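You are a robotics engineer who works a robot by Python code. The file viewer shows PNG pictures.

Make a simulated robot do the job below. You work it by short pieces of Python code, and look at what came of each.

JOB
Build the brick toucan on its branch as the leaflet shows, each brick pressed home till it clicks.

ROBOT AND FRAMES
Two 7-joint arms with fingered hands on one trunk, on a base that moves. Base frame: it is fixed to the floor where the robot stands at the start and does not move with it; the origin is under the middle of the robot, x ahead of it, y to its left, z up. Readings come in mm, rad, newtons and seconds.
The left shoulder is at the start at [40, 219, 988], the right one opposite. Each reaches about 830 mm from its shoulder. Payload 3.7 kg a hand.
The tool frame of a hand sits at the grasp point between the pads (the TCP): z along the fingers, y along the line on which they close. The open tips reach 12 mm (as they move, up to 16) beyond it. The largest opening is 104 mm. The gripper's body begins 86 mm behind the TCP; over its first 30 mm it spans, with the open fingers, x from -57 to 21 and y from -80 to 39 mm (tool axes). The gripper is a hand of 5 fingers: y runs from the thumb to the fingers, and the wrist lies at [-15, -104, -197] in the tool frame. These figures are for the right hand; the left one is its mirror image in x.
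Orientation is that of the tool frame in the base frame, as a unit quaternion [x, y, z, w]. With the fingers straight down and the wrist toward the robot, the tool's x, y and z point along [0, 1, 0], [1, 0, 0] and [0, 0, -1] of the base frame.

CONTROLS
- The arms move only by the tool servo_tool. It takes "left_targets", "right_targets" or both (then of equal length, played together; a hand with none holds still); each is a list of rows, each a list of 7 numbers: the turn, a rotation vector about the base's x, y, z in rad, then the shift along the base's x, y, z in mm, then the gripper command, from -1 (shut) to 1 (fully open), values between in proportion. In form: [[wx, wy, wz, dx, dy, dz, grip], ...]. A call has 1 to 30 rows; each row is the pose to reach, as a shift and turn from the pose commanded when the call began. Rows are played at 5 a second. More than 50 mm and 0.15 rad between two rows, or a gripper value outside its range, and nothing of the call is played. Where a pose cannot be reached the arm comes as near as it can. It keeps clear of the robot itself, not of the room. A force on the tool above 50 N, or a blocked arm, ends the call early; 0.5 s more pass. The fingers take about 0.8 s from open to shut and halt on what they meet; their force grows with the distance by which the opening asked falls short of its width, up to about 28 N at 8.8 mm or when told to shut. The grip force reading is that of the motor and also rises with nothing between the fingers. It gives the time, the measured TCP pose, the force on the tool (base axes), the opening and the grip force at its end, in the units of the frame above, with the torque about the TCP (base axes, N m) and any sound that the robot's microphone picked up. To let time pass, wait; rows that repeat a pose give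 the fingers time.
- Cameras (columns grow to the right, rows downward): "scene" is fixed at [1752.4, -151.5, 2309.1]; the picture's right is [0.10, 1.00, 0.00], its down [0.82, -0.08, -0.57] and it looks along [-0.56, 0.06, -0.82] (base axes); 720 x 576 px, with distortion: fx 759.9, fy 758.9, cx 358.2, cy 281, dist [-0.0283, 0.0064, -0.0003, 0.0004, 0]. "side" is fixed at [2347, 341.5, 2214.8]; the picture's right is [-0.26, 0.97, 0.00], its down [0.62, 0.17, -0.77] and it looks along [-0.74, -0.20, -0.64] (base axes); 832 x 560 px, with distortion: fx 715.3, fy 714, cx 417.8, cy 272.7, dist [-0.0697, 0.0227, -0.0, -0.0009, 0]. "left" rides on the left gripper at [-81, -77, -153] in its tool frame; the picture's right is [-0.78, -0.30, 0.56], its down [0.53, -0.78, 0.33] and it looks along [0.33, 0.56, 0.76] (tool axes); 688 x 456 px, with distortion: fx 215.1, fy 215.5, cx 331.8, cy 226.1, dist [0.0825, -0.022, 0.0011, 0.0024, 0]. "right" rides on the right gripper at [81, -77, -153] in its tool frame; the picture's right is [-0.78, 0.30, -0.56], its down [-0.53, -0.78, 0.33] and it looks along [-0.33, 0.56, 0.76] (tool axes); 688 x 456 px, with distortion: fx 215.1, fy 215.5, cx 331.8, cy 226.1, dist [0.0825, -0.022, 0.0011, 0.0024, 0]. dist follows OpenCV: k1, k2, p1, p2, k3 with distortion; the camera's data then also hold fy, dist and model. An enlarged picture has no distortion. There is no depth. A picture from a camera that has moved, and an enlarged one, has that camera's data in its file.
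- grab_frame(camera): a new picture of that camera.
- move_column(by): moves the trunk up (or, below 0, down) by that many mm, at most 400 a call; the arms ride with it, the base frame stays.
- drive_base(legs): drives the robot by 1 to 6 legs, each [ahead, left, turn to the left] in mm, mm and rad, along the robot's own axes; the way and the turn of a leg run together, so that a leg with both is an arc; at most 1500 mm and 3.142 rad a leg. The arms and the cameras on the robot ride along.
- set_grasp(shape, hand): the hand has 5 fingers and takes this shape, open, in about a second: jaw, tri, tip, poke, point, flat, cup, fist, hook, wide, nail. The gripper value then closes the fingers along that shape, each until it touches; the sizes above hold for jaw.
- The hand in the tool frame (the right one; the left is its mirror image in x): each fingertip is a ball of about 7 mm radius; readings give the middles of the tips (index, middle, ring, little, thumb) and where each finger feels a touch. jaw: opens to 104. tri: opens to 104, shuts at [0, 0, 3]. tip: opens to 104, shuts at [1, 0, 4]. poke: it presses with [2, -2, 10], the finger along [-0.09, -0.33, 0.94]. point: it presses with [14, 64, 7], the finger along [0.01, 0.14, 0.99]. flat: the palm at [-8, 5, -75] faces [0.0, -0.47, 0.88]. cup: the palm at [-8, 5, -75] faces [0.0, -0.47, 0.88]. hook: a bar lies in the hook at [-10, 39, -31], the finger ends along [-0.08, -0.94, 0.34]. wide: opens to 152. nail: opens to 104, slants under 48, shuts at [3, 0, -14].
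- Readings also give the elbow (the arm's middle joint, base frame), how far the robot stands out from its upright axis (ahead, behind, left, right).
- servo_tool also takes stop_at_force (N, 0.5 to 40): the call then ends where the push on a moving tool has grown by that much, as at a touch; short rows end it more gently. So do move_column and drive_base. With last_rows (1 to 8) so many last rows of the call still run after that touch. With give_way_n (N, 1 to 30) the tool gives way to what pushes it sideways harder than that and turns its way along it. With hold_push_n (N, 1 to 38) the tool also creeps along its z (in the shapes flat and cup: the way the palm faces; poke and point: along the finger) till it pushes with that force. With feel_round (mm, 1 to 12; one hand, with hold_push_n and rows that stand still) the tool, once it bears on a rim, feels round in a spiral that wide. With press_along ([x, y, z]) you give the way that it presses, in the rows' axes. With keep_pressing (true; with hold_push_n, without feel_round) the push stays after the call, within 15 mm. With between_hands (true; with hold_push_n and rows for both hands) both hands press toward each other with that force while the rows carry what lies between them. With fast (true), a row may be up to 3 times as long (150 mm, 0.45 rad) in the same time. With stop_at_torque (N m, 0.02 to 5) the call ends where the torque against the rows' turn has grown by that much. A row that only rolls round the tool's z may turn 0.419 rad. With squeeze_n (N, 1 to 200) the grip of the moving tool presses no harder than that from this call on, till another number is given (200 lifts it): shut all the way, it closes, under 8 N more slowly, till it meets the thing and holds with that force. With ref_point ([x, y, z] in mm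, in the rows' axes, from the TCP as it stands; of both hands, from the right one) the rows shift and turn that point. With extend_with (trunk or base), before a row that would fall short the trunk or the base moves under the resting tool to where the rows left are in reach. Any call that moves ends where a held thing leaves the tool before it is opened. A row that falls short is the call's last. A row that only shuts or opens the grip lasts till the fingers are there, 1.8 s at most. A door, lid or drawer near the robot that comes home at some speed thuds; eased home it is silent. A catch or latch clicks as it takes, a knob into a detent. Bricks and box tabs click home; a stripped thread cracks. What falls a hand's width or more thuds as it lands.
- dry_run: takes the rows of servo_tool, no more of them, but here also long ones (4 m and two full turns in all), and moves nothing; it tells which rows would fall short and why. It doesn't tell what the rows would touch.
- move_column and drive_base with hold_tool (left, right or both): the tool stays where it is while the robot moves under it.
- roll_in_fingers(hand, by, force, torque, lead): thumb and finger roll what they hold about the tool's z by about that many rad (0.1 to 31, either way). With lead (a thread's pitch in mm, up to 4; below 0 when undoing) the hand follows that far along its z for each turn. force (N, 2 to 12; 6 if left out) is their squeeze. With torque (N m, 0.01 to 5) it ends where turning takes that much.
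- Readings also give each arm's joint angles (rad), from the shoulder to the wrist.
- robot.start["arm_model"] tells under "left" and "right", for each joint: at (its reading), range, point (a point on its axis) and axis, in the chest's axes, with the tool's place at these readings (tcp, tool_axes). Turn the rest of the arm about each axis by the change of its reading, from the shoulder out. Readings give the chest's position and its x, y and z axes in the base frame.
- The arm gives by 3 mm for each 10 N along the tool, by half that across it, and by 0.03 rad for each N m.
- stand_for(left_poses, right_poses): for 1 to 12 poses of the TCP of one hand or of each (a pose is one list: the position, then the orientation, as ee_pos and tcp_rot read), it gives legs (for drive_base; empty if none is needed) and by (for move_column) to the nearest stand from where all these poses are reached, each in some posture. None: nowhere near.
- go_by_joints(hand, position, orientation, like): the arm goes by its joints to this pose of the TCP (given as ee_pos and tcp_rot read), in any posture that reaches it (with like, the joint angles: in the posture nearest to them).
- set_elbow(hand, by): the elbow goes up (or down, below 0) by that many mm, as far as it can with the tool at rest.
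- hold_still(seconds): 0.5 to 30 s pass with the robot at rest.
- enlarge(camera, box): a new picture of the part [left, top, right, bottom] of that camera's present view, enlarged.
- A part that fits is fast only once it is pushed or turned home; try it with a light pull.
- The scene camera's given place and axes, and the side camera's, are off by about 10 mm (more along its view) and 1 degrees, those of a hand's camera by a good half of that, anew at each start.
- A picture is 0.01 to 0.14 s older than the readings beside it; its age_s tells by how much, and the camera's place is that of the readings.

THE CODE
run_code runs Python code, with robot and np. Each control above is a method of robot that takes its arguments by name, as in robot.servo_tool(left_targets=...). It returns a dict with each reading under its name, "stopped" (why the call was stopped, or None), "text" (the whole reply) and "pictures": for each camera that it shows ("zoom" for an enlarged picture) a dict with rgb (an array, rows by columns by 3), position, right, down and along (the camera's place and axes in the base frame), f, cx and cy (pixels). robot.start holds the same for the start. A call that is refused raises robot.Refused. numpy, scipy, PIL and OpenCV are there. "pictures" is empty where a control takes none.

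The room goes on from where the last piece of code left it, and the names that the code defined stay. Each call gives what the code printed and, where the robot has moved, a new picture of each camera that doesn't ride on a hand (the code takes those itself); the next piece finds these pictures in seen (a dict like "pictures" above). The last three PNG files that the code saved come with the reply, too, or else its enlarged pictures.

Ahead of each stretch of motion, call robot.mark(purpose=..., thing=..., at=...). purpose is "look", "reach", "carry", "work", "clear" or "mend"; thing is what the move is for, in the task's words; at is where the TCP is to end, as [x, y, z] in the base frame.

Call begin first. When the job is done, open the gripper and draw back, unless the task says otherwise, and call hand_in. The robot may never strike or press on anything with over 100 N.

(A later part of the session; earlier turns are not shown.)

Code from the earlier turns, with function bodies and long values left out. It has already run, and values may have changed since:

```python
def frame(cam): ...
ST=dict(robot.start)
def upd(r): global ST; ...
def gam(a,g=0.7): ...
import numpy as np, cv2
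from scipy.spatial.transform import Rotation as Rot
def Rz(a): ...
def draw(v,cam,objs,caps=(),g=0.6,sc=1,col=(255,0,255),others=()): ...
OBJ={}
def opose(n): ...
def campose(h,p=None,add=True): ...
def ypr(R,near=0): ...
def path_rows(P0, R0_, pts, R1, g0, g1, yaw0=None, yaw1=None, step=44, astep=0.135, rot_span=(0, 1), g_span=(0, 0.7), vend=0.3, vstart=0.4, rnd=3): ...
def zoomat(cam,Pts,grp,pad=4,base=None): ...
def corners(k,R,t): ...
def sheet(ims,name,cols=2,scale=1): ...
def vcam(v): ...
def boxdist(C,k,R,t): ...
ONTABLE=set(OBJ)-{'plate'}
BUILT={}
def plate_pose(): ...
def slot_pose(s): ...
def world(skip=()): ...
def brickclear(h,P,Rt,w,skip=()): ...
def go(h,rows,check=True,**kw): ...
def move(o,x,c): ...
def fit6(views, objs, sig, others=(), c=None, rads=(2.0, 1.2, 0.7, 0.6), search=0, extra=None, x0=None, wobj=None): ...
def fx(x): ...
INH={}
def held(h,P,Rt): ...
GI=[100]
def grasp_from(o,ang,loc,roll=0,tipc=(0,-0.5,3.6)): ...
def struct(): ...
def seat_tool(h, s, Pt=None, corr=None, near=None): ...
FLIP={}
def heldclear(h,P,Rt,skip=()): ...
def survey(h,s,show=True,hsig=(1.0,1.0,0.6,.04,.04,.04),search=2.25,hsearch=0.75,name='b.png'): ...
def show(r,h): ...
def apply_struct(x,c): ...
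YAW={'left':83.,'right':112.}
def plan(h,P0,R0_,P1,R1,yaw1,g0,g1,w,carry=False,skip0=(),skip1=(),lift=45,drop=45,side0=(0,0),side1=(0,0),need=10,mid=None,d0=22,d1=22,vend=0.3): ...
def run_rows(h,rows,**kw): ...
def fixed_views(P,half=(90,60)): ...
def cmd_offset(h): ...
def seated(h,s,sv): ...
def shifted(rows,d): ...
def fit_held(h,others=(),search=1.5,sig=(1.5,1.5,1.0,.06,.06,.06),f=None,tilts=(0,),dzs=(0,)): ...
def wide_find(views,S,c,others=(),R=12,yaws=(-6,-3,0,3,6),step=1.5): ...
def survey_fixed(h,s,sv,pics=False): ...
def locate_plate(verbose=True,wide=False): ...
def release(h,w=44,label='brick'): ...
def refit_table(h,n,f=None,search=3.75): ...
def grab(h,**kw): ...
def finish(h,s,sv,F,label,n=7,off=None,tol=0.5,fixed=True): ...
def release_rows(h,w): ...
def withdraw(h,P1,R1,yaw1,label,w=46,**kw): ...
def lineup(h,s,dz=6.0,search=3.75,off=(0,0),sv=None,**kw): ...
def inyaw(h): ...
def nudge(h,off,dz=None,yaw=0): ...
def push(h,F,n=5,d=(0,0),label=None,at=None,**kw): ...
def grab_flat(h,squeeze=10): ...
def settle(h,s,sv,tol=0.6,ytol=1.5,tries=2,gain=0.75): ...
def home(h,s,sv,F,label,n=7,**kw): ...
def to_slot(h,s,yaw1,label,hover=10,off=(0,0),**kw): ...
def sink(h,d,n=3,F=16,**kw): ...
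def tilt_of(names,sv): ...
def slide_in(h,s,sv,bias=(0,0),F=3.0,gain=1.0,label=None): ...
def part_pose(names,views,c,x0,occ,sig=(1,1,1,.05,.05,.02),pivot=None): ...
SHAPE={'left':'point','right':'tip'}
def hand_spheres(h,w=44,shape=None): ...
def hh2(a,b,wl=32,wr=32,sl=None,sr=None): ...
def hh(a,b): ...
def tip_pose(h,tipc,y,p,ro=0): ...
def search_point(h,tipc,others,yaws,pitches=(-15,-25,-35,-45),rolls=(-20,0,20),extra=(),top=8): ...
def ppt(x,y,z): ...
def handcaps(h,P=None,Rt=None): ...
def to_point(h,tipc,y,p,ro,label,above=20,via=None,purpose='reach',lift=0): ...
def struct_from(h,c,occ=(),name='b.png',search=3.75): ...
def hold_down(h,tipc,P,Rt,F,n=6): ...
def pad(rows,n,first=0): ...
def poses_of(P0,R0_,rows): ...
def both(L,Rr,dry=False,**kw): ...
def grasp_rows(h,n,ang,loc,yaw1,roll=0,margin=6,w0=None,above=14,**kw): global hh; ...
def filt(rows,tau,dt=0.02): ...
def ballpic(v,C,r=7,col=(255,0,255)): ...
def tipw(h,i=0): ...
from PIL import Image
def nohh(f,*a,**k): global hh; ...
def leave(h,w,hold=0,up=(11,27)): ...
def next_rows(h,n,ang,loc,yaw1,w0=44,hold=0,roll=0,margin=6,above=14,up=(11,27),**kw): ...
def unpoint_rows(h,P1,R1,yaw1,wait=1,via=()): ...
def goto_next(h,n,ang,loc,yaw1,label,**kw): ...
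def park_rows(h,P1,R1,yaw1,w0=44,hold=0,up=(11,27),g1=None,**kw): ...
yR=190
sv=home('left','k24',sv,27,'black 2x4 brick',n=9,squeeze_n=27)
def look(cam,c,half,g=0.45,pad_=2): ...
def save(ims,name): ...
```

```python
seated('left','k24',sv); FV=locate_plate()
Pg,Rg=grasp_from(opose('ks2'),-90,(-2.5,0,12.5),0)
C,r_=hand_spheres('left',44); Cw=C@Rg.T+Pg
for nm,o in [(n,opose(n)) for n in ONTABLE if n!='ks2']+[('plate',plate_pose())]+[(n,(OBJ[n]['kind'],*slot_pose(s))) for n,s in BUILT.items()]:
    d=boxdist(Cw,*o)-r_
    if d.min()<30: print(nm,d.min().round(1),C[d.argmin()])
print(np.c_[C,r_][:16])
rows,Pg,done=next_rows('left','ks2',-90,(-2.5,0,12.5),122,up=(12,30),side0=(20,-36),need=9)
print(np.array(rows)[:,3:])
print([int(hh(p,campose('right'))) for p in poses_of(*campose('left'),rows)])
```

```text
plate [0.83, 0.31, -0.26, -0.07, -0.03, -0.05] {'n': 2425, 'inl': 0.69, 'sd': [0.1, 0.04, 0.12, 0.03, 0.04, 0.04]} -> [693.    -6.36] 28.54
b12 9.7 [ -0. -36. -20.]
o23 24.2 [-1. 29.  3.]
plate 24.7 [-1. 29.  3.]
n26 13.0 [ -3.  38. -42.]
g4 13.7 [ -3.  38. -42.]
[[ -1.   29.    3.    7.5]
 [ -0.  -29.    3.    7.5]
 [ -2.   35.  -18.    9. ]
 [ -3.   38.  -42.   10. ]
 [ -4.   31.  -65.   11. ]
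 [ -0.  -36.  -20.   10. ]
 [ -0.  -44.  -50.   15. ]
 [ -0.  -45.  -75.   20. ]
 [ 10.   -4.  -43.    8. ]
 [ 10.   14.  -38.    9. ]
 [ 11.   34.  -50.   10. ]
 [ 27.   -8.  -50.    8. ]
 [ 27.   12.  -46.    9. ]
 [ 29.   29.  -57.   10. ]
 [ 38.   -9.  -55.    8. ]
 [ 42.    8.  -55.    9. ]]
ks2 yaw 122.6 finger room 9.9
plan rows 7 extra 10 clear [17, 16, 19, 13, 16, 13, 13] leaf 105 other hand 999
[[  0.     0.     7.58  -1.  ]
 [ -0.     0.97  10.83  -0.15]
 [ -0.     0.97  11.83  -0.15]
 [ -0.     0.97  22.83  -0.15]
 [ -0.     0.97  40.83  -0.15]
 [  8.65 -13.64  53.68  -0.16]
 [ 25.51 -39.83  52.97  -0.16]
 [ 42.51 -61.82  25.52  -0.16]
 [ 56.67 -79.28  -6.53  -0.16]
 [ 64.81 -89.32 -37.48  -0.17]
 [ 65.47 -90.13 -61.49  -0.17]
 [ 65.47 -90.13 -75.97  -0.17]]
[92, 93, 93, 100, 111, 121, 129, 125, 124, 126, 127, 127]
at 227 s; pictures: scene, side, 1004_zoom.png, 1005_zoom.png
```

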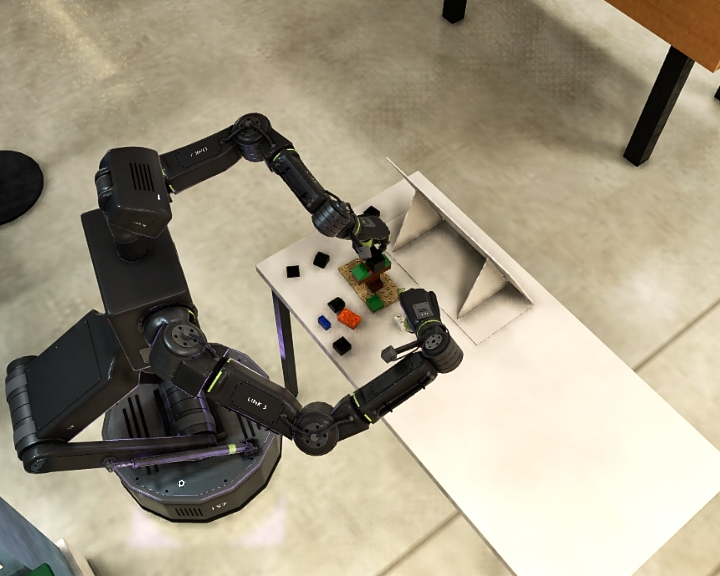

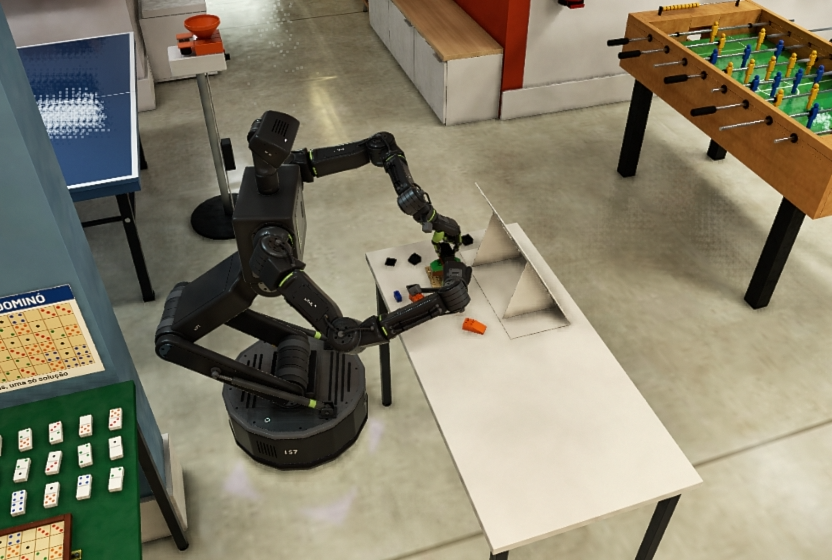

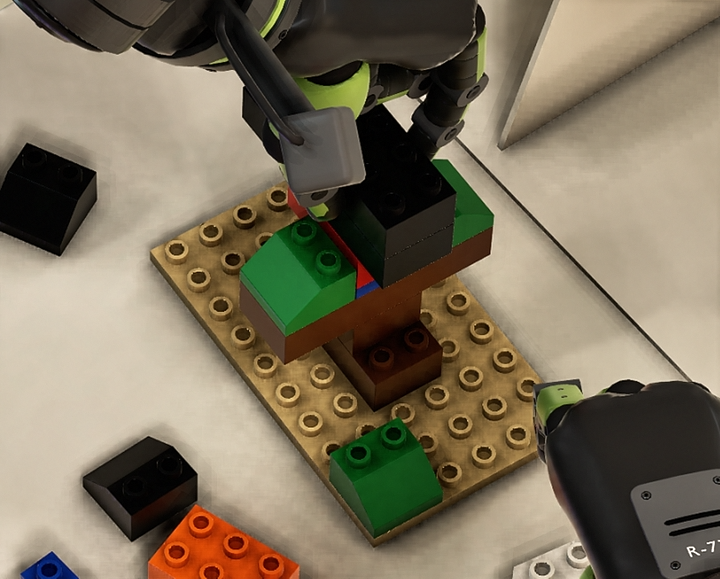

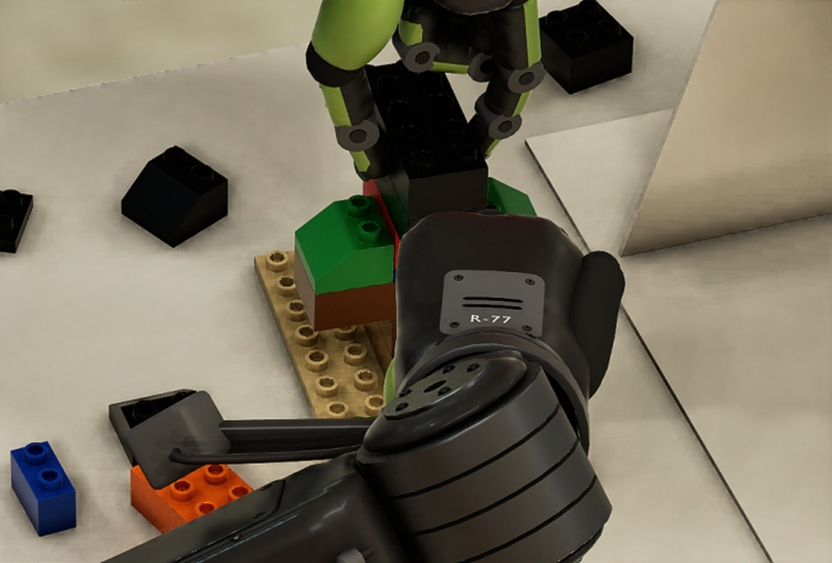

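```python
rows,Pg,done=next_rows('left','ks2',-90,(-2.5,0,12.5),122,up=(14,36),lift=20,mid=[np.array([760,-125,905.])],side1=(6,-12),drop=45,need=9)
P0,R0_=campose('left'); co=cmd_offset('left').mean(0)
for tau in(0.01,0.2):
    T,Y=filt(rows,tau); print(tau,[int(brickclear('left',P0+co+y[3:],Rot.from_rotvec(y[:3]).as_matrix()@R0_,44,('ks2',))) for y in Y[30::5]])
print([int(hh(p,campose('right'))) for p in poses_of(P0,R0_,rows)]); print(robot.dry_run(left_targets=rows)['text'].split('\n')[0])
```

```text
ks2 yaw 122.6 finger room 9.9
plan rows 8 extra 0 clear [27, 28, 46, 67, 46, 29, 18, 13] leaf 101 other hand 999
0.01 [3, 3, 3, 4, 12, 20, 26, 27, 27, 31, 45, 56, 66, 54, 46, 37, 28, 23, 17, 15, 13, 12, 12, 12, 12, 12]
0.2 [3, 3, 3, 3, 3, 7, 13, 17, 21, 23, 24, 31, 43, 52, 50, 43, 36, 31, 25, 22, 17, 15, 14, 13, 13, 13]
[92, 93, 93, 101, 114, 125, 137, 148, 152, 146, 137, 130, 127]
every row is in reach
at 227 s; pictures: scene, side
```

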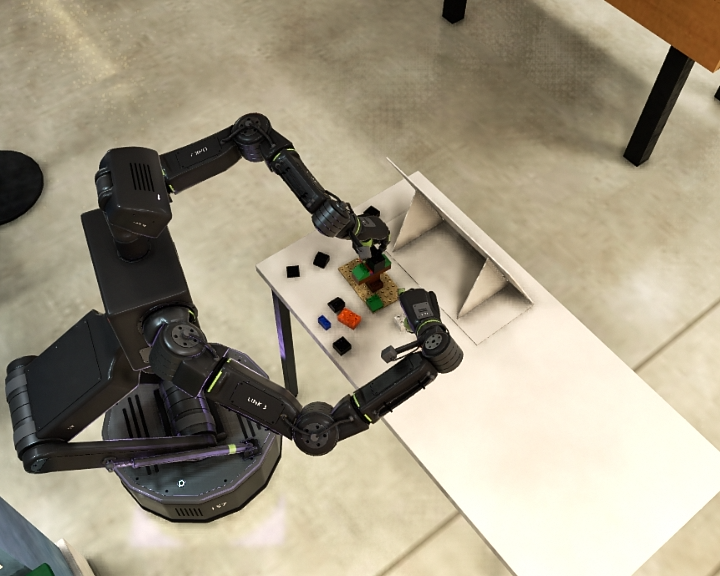

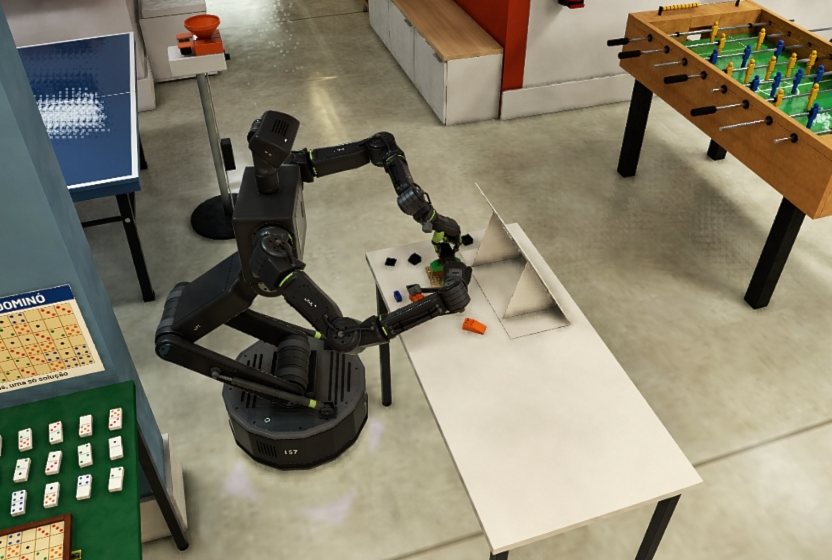

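```python
robot.mark(purpose='reach',thing='black slope (tail)',at=[float(x) for x in Pg])
r=go('left',rows,check=False); done(); print(r.get('heard'))
FV=locate_plate()
sheet([draw(v,vcam(v),struct(),v['caps'])[:563] for v in FV],'a.png')
```

```text
t 229.6 stop: None | pos [755.5, -96.4, 769.3] F [0.1, 0.7, 0.7] T [0.02, -0.03, -0.02] w 43.1 ff 0.1 {}
None
plate [0.12, 0.07, -0.12, -0.05, -0.06, -0.04] {'n': 2820, 'inl': 0.67, 'sd': [0.1, 0.04, 0.12, 0.03, 0.04, 0.04]} -> [693.13  -6.29] 28.5
at 230 s; pictures: scene, side, a.png
```

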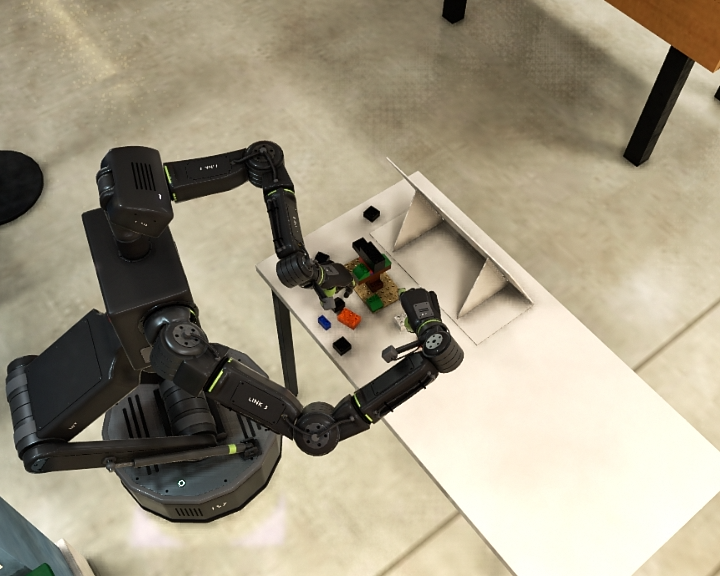

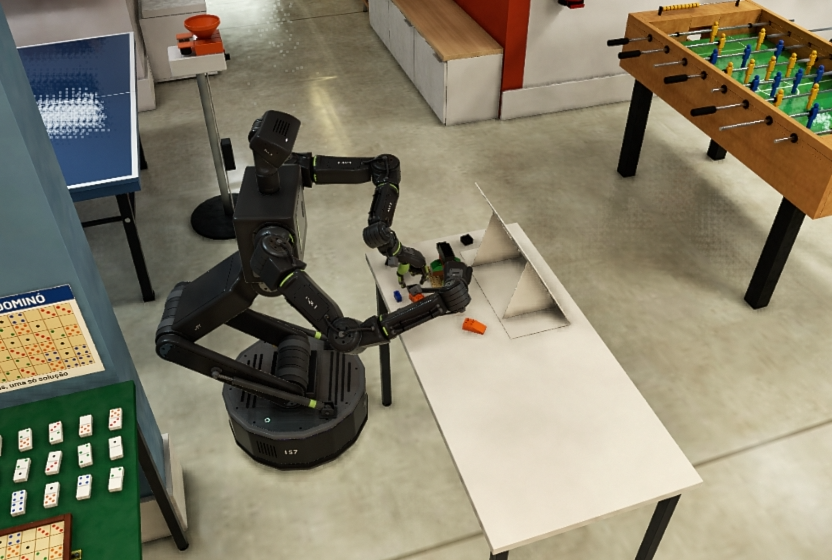

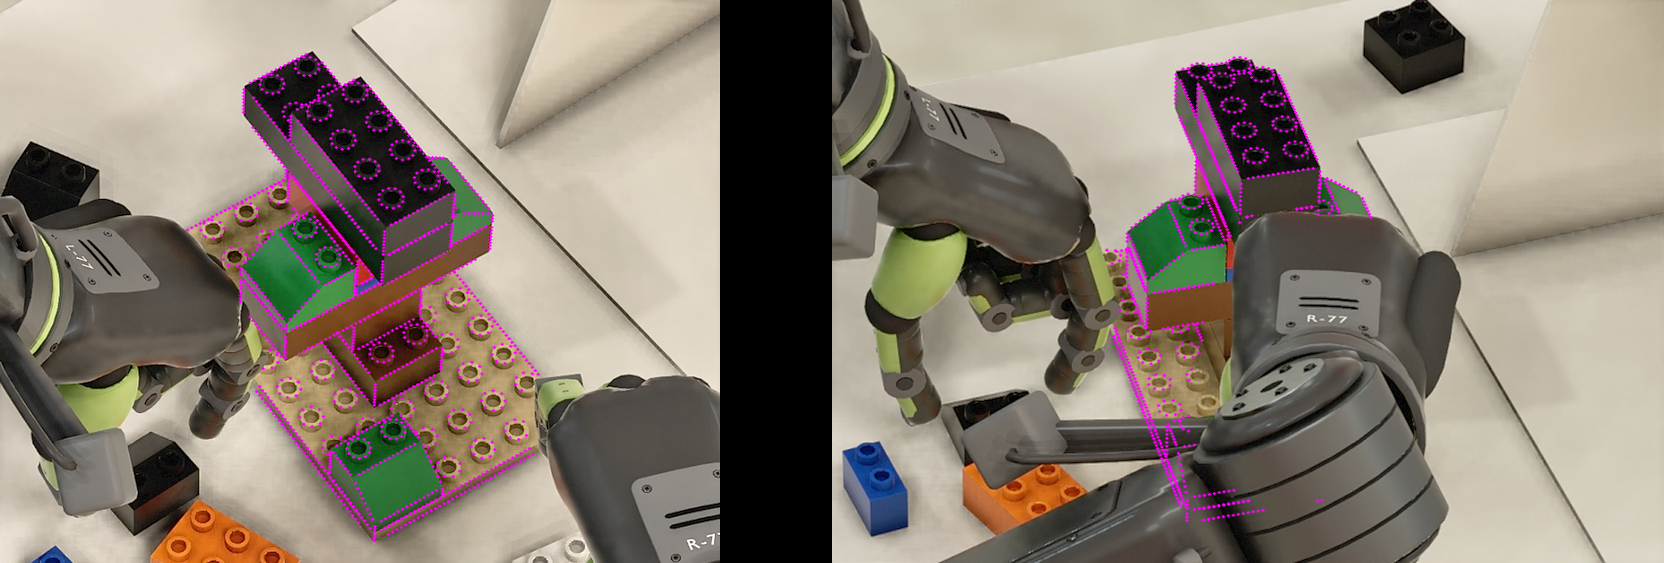

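```python
v,o=grab('left',squeeze=22); print(inyaw('left'))
v,o=fit_held('left',sig=(1.5,1.5,0.7,.03,.03,.06),others=world(),search=1.5); print(inyaw('left'))
sheet([draw(v,vcam(v),[o],v['caps'],g=0.45)],'a.png',cols=1)
```

```text
ks2 on table [-0.14, -0.82, -0.26, -0.01, -0.0, 0.18] {'n': 138, 'inl': 0.65, 'sd': [0.2, 0.07, 0.29, 0.11, 0.11, 0.23]}
to go (tool axes) [ 1.09 -1.08 12.49]
t 231.7 stop: None | pos [755.4, -98.4, 757.1] F [-0.4, 0.2, -0.4] T [0.03, 0.01, 0.03] w 30.3 ff 22.3 {}
grasp error (tool axes) [ 2.12 -0.03 -1.56] [-10.4, 18.5, 4.2] [4.1, -18.0, 1.5] [[-9.2, 16.3, 3.6], None, None, None, [2.0, -14.9, 1.6]]
held 0 0 [0.04, 0.09, 0.0, 0.1, -0.33, -0.45] {'n': 40, 'inl': 0.25, 'sd': [0.41, 0.17, 0.47, 0.77, 0.86, 1.51]} in tool [ 0.11 -0.46 17.67]
0.56
held 0 0 [0.24, -0.07, -0.04, -0.78, 1.27, -3.84] {'n': 53, 'inl': 0.25, 'sd': [0.53, 0.23, 0.61, 0.98, 0.95, 2.39]} in tool [ 0.34 -0.61 17.7 ]
4.4
at 232 s; pictures: scene, side, a.png
```

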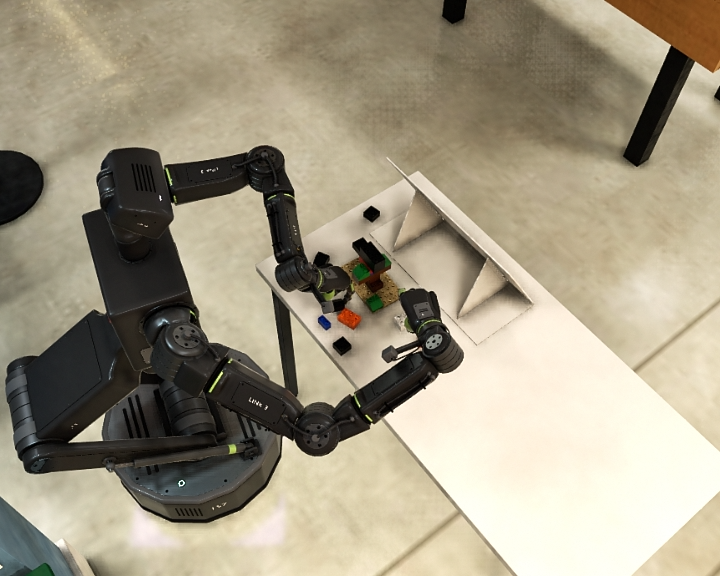

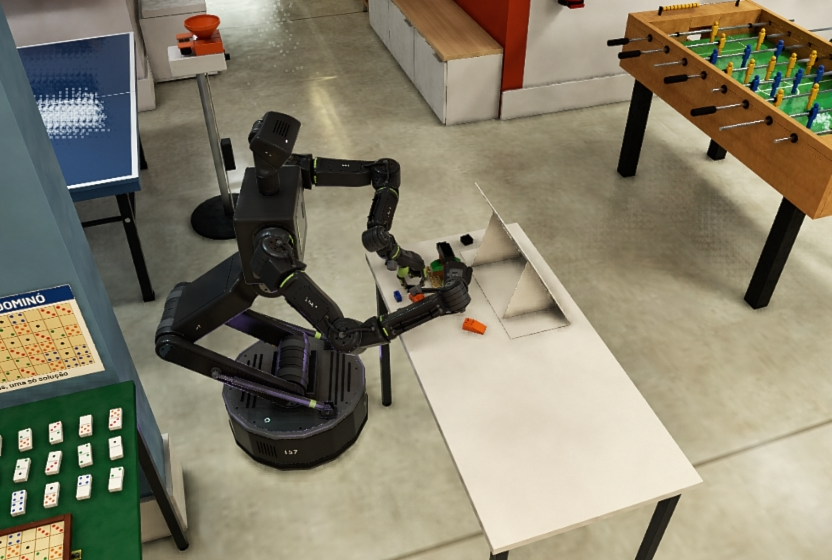

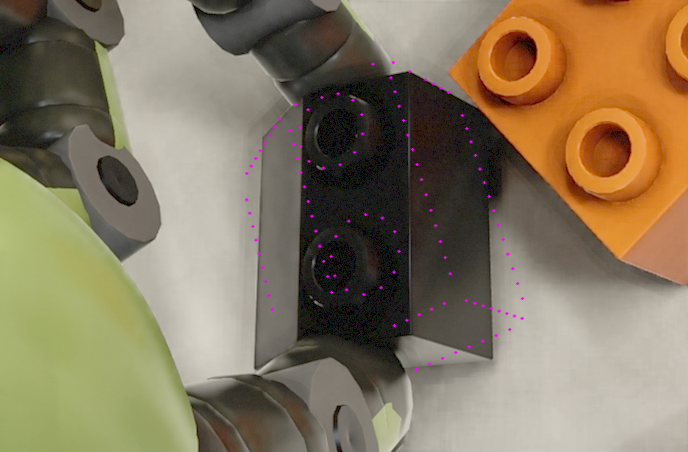

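```python
def refit_yaw(h,yaws,others):
    f=frame(h); P,Rt=campose(h,f); GI[0]+=1; o=held(h,P,Rt); c=o[2].copy()
    v=zoomat(h,corners(*o),GI[0],12,f); v['caps']=handcaps(h,P,Rt); res=[]
    for y in yaws:
        o1=move(o,np.r_[0,0,0,0,0,np.radians(y)],c); x,info=fit6([v],[o1],(2.5,2.5,0.6,.03,.03,.08),others,c=c,search=3.75); res.append((info.get('inl',0)*info['n'],y,x,info,move(o1,x,c))); print(y,fx(x),info)
    o=max(res,key=lambda t:t[0])[4]; INH[h]=(o[0],Rt.T@o[1],Rt.T@(o[2]-P)); print('in tool',INH[h][2],inyaw(h)); return v,o
v,o=refit_yaw('left',(-24,-18,-12),world())
save([draw(v,vcam(v),[o,opose('o23')],v['caps'],g=0.45),look('right',opose('o23')[2]+[-20,-12,15],(45,35,25))],'c.png')
FV=fixed_views(o[2]+[0,0,15]); save([draw(w,vcam(w),[o,opose('o23'),opose('b12')],(),g=0.5) for w in FV],'a.png')
```

```text
-24 [-1.11, 0.85, 0.41, -0.9, -2.78, 6.75] {'n': 106, 'inl': 0.58, 'sd': [0.39, 0.25, 0.48, 0.56, 0.27, 0.5]}
-18 [-1.05, 0.78, 0.47, -0.86, -2.86, 0.89] {'n': 106, 'inl': 0.61, 'sd': [0.39, 0.24, 0.48, 0.54, 0.27, 0.48]}
-12 [-1.0, 0.73, 0.52, -0.78, -2.93, -4.99] {'n': 106, 'inl': 0.62, 'sd': [0.38, 0.24, 0.47, 0.52, 0.28, 0.47]}
in tool [ 0.79  0.55 17.19] 21.39
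at 232 s; pictures: c.png, a.png
```

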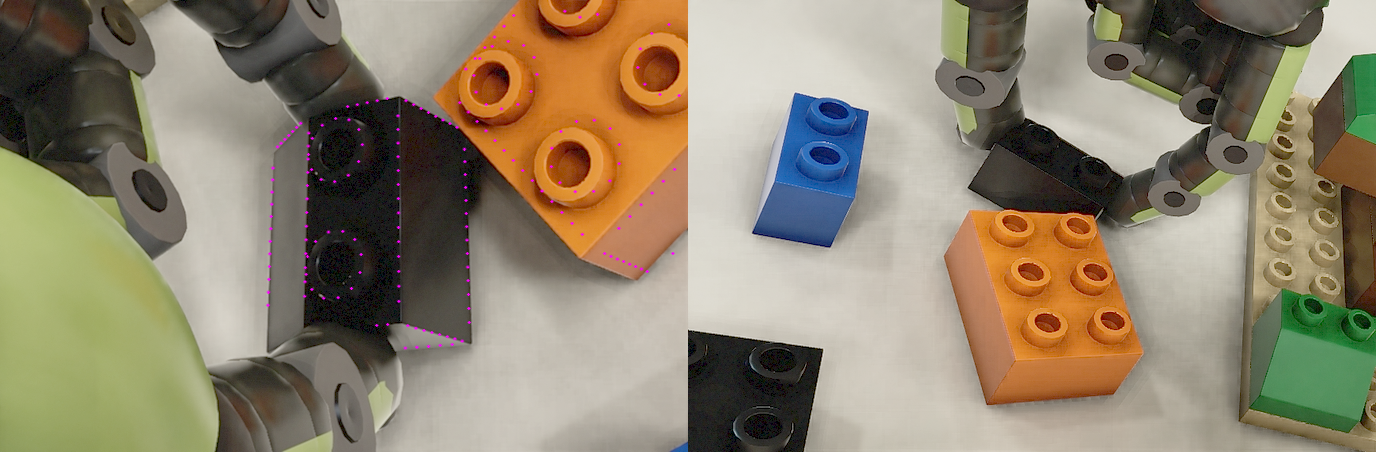

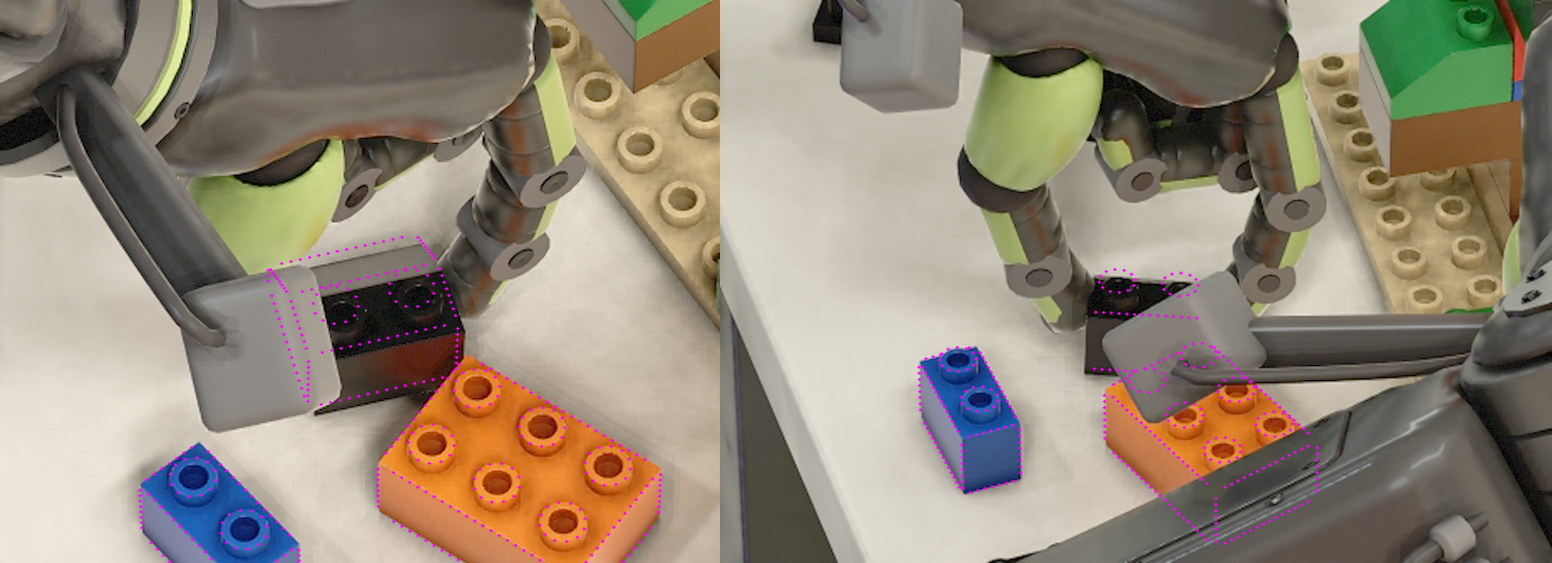

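```python
def carry(h,s,yaw1,label,hover=13,off=(0,0),servo={},dry=False,**kw):
    P0,R0_=campose(h); best=None
    k=INH[h][0]; syms=[0] if k[0]=='s' else ([0,90,180,270] if k[1]==k[2] else [0,180])
    for fl in syms:
        FLIP[s]=fl; Ps,Rs=seat_tool(h,s); e=abs(ypr(Rs,yaw1)[0]-yaw1)
        if best is None or e<best[0]: best=(e,fl)
    FLIP[s]=best[1]; assert best[0]<25,best
    Ps,Rs=seat_tool(h,s); Ph=Ps+plate_pose()[1]@np.array([off[0],off[1],hover]); w=ST[h+'_width']+6
    print('seat tool',Ps,ypr(Rs,yaw1),'finger room at seat',round(brickclear(h,Ps,Rs,w),1))
    rows,ps=plan(h,P0,R0_,Ph,Rs,yaw1,-1,-1,w,carry=True,**kw); co=cmd_offset(h).mean(0)
    T,Y=filt(rows,0.2); Q=[(P0+y[3:],Rot.from_rotvec(y[:3]).as_matrix()@R0_) for y in Y[::6]]
    print('lagged',[int(min(brickclear(h,*q,w),heldclear(h,*q))) for q in Q])
    rows=shifted(rows,-co*(1 if np.linalg.norm(co)>2 else 0.5))
    r=robot.dry_run(**{h+'_targets':rows})
    if 'every row is in reach' not in r['text']: raise RuntimeError(r['text'])
    if dry: return
    robot.mark(purpose='carry',thing=label,at=[float(x) for x in Ps])
    r=run_rows(h,rows,check=False,**servo); YAW[h]=ypr(Rs,yaw1)[0]; print(r[h+'_joint angles'],r.get('heard'),r[h+'_fingertips'][0],r[h+'_fingertips'][4])
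k,Rb,tb=INH['left']; TW=INH['left']
a=np.radians(inyaw('left')); Rb0=Rz(-a)@Rb
# level it as well
yy=np.arctan2(Rb0[1,0],Rb0[0,0]); Rb0=Rz(np.round(yy/(np.pi/2))*np.pi/2)@np.diag([1,-1,-1.]); print(Rb,Rb0)
INH['left']=(k,Rb0,np.array([3.5,-1,17.2])); print(inyaw('left'))
carry('left','ksT',119,'black slope (tail)',hover=15,off=(-9,0),lift=60,side0=(3,-12),mid=[np.array([690,-112,885.])],drop=30,need=9,dry=True)
```

```text
[[ 0.93  0.37  0.02]
 [ 0.36 -0.93  0.04]
 [ 0.03 -0.03 -1.  ]] [[ 1.  0.  0.]
 [ 0. -1.  0.]
 [ 0.  0. -1.]]
0.0
seat tool [653.54 -26.65 865.73] [118.5   0.    0. ] finger room at seat 5.3
plan rows 8 extra 0 clear [16, 29, 32, 38, 24, 17, 10, 9] leaf 97 other hand 139
lagged [13, 14, 15, 17, 26, 25, 26, 29, 30, 20, 16, 9, 9, 8, 8, 9, 9, 9, 9]
at 232 s; pictures: scene, side
```

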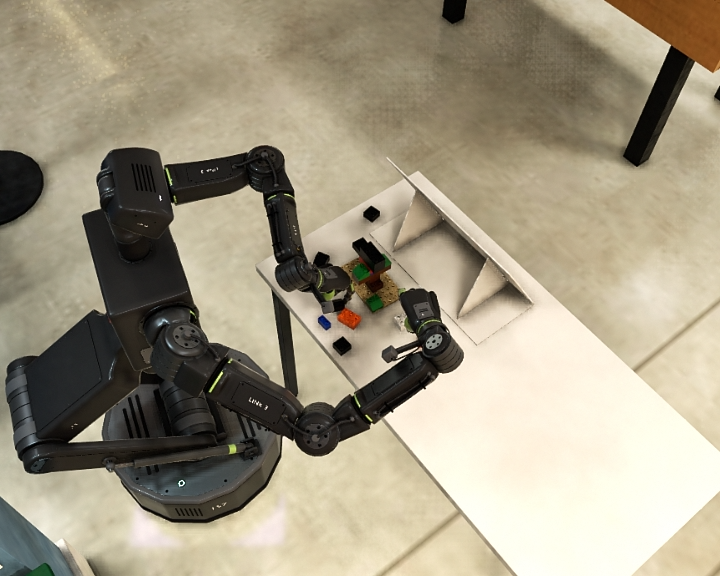

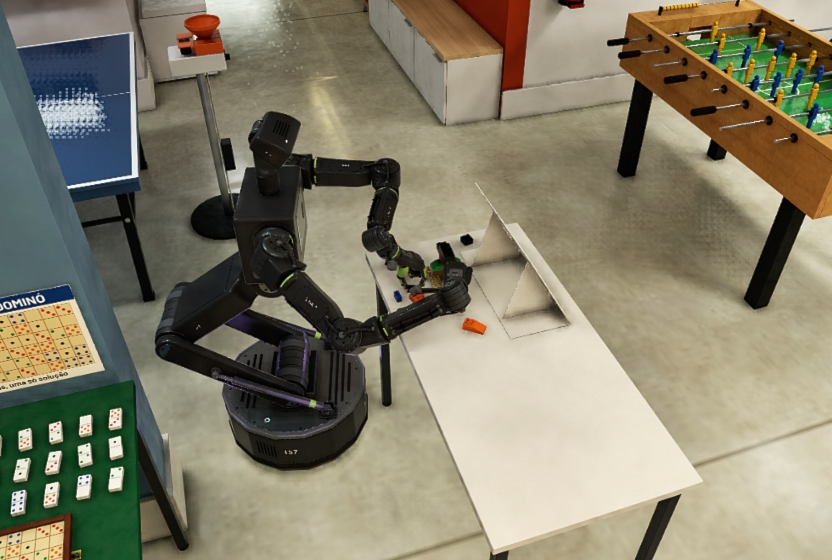

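```python
carry('left','ksT',119,'black slope (tail)',hover=15,off=(-9,0),lift=60,side0=(3,-12),mid=[np.array([672,-115,892.])],side1=(-7,-4),drop=30,need=9,servo=dict(squeeze_n=13))
ft=np.array(ST['left_fingertips']); tw=np.degrees(np.arctan2(ft[4,0]-ft[0,0],ft[0,1]-ft[4,1])); print('finger line',tw)
v,o=refit_yaw('left',(-tw-5,-tw+3),struct())
save([draw(v,vcam(v),[o],v['caps'],g=0.45),look('right',ppt(-30,0,120),(50,20,35))],'c.png')
```

```text
seat tool [653.54 -26.65 865.73] [118.5   0.    0. ] finger room at seat 5.3
plan rows 8 extra 0 clear [16, 29, 33, 42, 34, 24, 13, 9] leaf 97 other hand 139
lagged [13, 14, 15, 18, 25, 25, 26, 33, 33, 27, 24, 17, 15, 12, 11, 10, 9, 9, 9]
t 233.8 stop: None | pos [647.6, -31.3, 878.6] F [-0.3, -0.1, -0.7] T [-0.05, 0.01, -0.03] w 26.9 ff 13.3 {}
[1.813, 0.234, -1.581, 1.616, 1.164, -1.6, 1.559] None [-0.4, 19.9, 4.5] [-2.2, -19.9, 2.9]
finger line -2.5895018472409217
-2.4104981527590783 [2.07, 1.67, 0.18, 1.24, -3.39, 6.43] {'n': 102, 'inl': 0.52, 'sd': [0.38, 0.17, 0.47, 0.44, 0.33, 0.28]}
5.589501847240921 [2.1, 1.65, 0.21, 1.48, -3.3, -1.52] {'n': 102, 'inl': 0.51, 'sd': [0.38, 0.17, 0.47, 0.43, 0.34, 0.28]}
in tool [ 0.88 -0.53 17.02] -4.02
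at 234 s; pictures: scene, side, c.png
```

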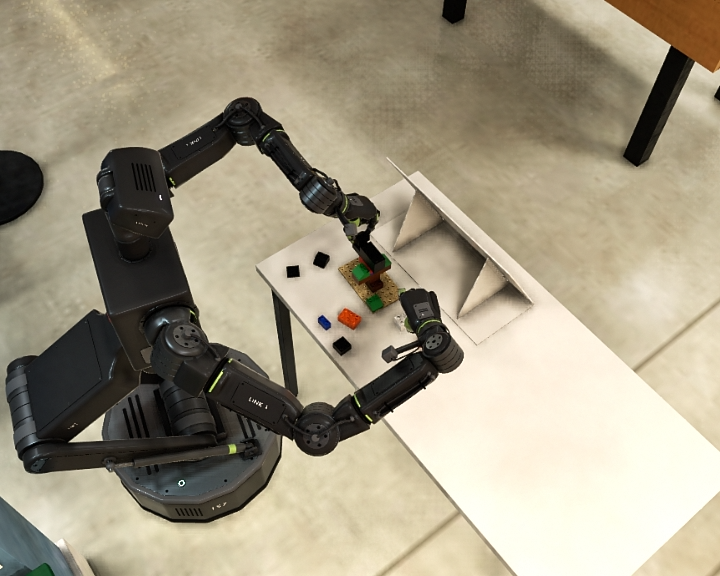

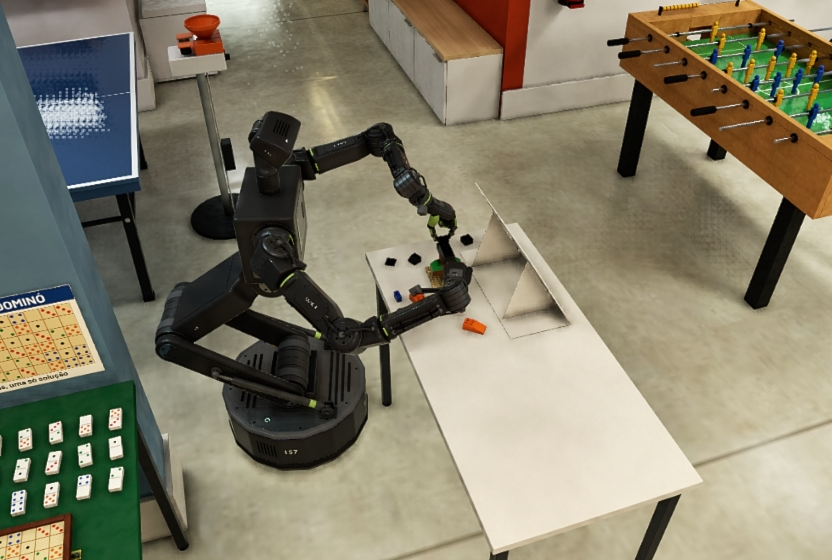

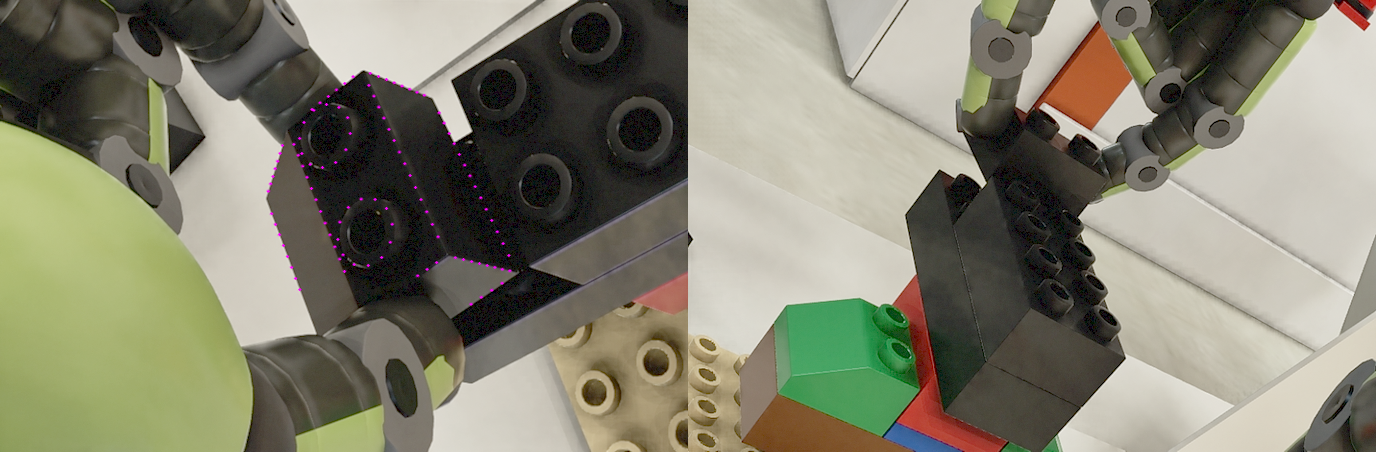

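```python
for i in range(2): v,o=fit_held('left',sig=(1.5,1.5,1.5,.08,.08,.06),others=struct(),search=0.75)
sv=survey('left','ksT',search=4.5,hsearch=0.75)
save([draw(v,vcam(v),[o],v['caps'],g=0.4),gam(np.asarray(v['p']['rgb']),0.35)],'c.png')
```

```text
held 0 0 [0.44, -0.14, 0.62, -0.04, -0.32, 0.2] {'n': 109, 'inl': 0.69, 'sd': [0.41, 0.15, 0.56, 0.4, 0.33, 0.27]} in tool [ 0.5  -0.91 16.41]
held 0 0 [0.09, -0.03, 0.17, -0.14, -0.17, 0.02] {'n': 108, 'inl': 0.71, 'sd': [0.42, 0.16, 0.56, 0.42, 0.35, 0.27]} in tool [ 0.42 -1.02 16.23]
held 0 0 [0.03, -0.01, 0.02, 0.04, 0.05, 0.01] {'n': 109, 'inl': 0.71, 'sd': [0.31, 0.12, 0.41, 0.41, 0.33, 0.25]} in tool [ 0.4  -1.03 16.21]
struct [-2.3, -1.76, 0.35, -0.2, -0.1, 0.0] {'n': 1849, 'inl': 0.72, 'sd': [0.04, 0.04, 0.1, 0.02, 0.02, 0.02]} 
 brick off seat (plate XYZ) [-3.41 -0.46 14.69] turn [-0.81 -3.96  4.43]
at 234 s; pictures: b.png, c.png
```

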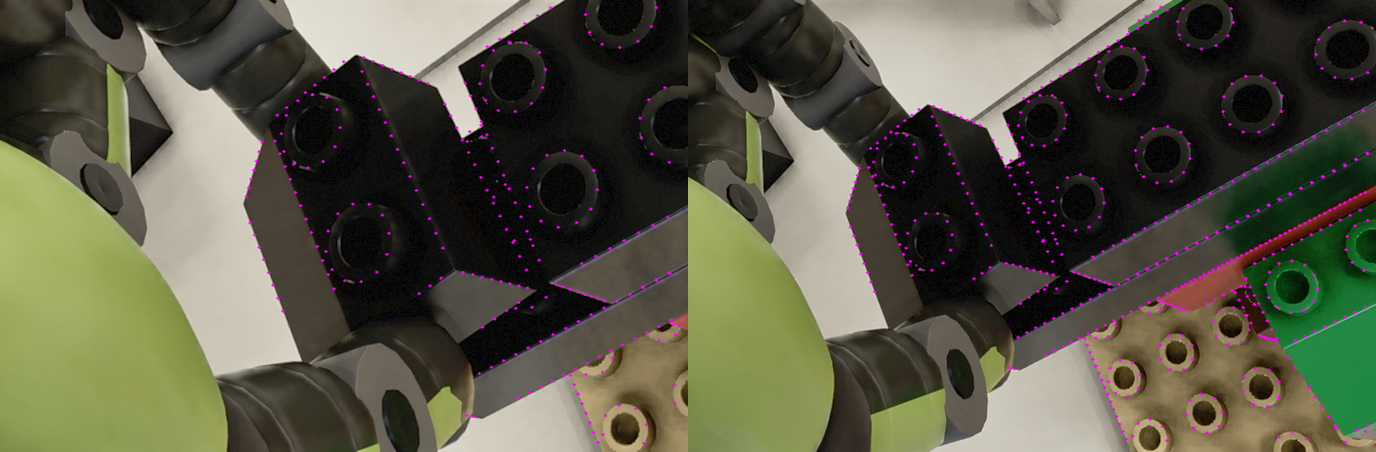

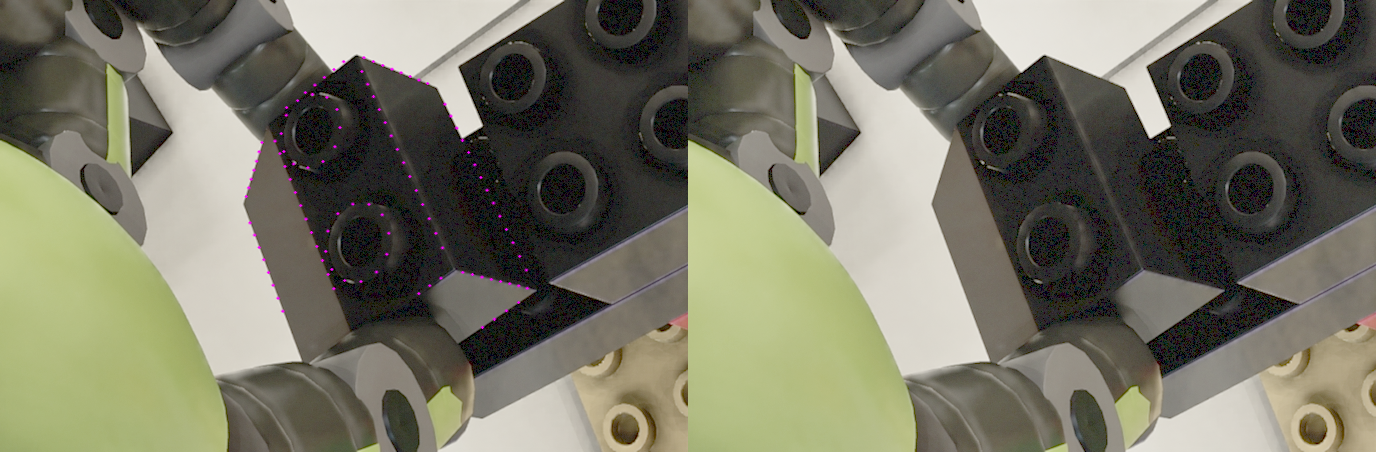

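```python
tipR=ppt(26.5,0,128+3.4+5.5); Pp,Rp_=tip_pose('right',tipR,yR,-28)
robot.mark(purpose='reach',thing='black 2x4: hold the bird down against the tail press',at=[float(a) for a in Pp])
SHAPE['right']='point'
P0,R0_=campose('right'); rows,ps=path_rows(P0,R0_,[Pp+[45,8,38],Pp+[0,0,14]],Rp_,1,1,yaw0=yR,yaw1=yR)
print([int(brickclear('right',P,R,32)) for P,R in ps],[int(hh(campose('left'),p)) for p in ps],robot.dry_run(right_targets=rows)['text'].split('\n')[0])
r=upd(robot.set_grasp(shape='point',hand='right'))
r=go('right',rows,check=False); print(r['right_fingertips'][0])
x,P,Rt,vs=struct_from('right',ppt(20,0,115),occ=[sv['oh']])
print(plate_pose()[1].T@(tipw('right')-plate_pose()[2]))
```

```text
[82, 54, 30, 16, 10] [116, 104, 90, 75, 67] every row is in reach
t 236.9 stop: None | pos [770.8, 29.0, 860.7] F [0.4, 0.1, 0.2] T [0.01, 0.0, 0.01] w 0.0 ff 0.0 {}
[13.7, 61.6, 0.1]
struct [0.1, 0.58, -0.14, -0.21, -0.12, 0.12] {'n': 2746, 'inl': 0.73, 'sd': [0.11, 0.04, 0.07, 0.03, 0.04, 0.04]}
[ 28.8   -1.21 149.45]
at 237 s; pictures: scene, side, b.png
```

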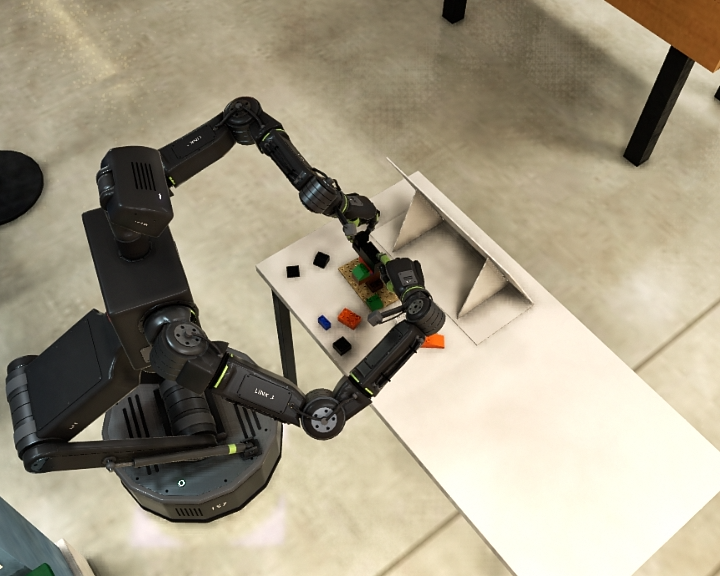

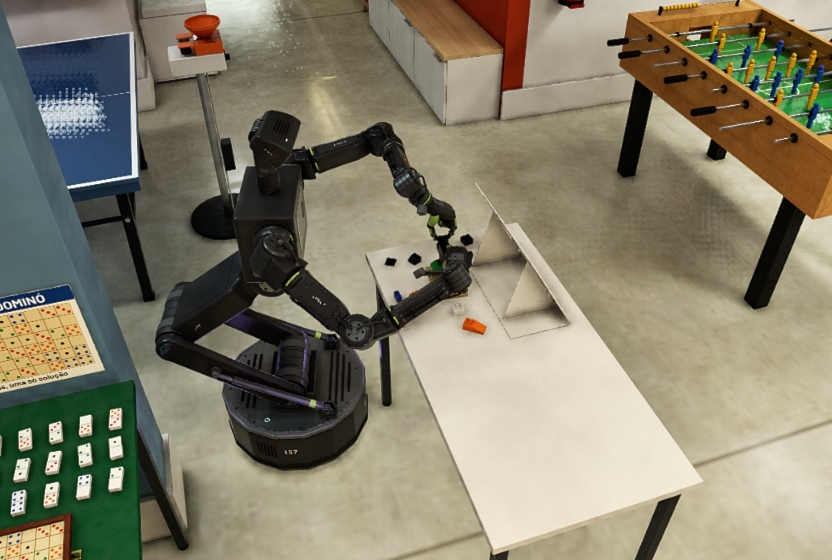

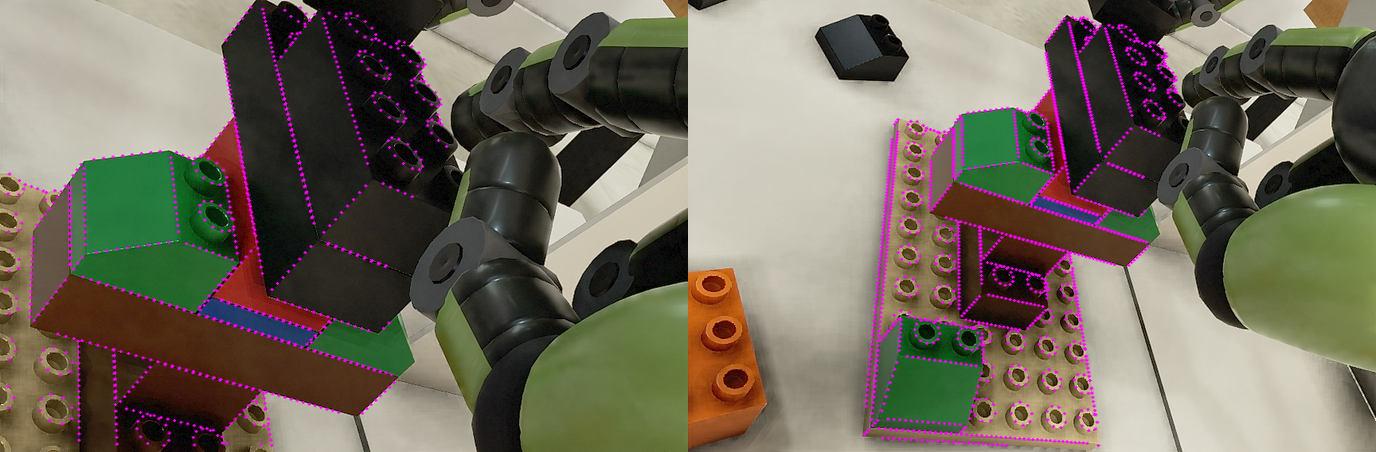

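```python
apply_struct(x,ppt(20,0,115))
def finger_down(h,tipc,F,n=5):
    d=tipc-tipw(h); print('to go',d); d=d-cmd_offset(h)[1:].mean(0)*[0.5,0.5,0]
    go(h,[[0,0,0,float(d[0]),float(d[1]),float(d[2]*s),1] for s in(0.55,1.0)],check=False)
    r=upd(robot.servo_tool(**{h+'_targets':[[0,0,0,0,0,0,1]]*n},hold_push_n=F,press_along=[0,0,-1],keep_pressing=True)); show(r,h); print(r.get(h+'_touch'))
    print('tip now',plate_pose()[1].T@(tipw(h)-plate_pose()[2])); return r
robot.mark(purpose='work',thing='black 2x4: hold the bird down against the tail press',at=[float(a) for a in Pp])
r=finger_down('right',ppt(26,0,137.5),6)
sv=survey('left','ksT',search=4.5,hsearch=0.75)
save([look('left',ppt(22,0,130),(18,18,12)),look('right',ppt(20,0,130),(22,18,14))],'c.png')
```

```text
to go [ -2.7   -0.1  -11.95]
t 238.0 stop: None | pos [768.1, 29.1, 848.9] F [-0.2, 0.4, 0.8] T [0.0, 0.01, -0.02] w 0.0 ff 0.0 {}
t 239.5 stop: None | pos [767.3, 28.8, 843.9] F [1.9, -0.1, 4.7] T [-0.13, 0.3, 0.06] w 0.0 ff 0.0 {}
[] [0.95, 0.25, 2.32] [14.6, 63.9, -1.0] [18.2, 30.8, -26.8]
[[14.1, 63.0, 2.5], None, None, None, None]
tip now [ 23.34   0.27 136.78]
held 0 0 [-0.4, -0.66, 0.09, -0.37, 0.53, -4.57] {'n': 111, 'inl': 0.68, 'sd': [0.31, 0.13, 0.42, 0.4, 0.32, 0.27]} in tool [ 1.29 -1.4  16.11]
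struct [-2.43, -0.52, -0.7, -0.2, -0.04, -0.15] {'n': 1835, 'inl': 0.71, 'sd': [0.04, 0.04, 0.11, 0.02, 0.02, 0.02]} 
 brick off seat (plate XYZ) [-3.33 -1.58 15.27] turn [-1.   -3.31 -0.62]
at 240 s; pictures: scene, side, b.png, c.png
```

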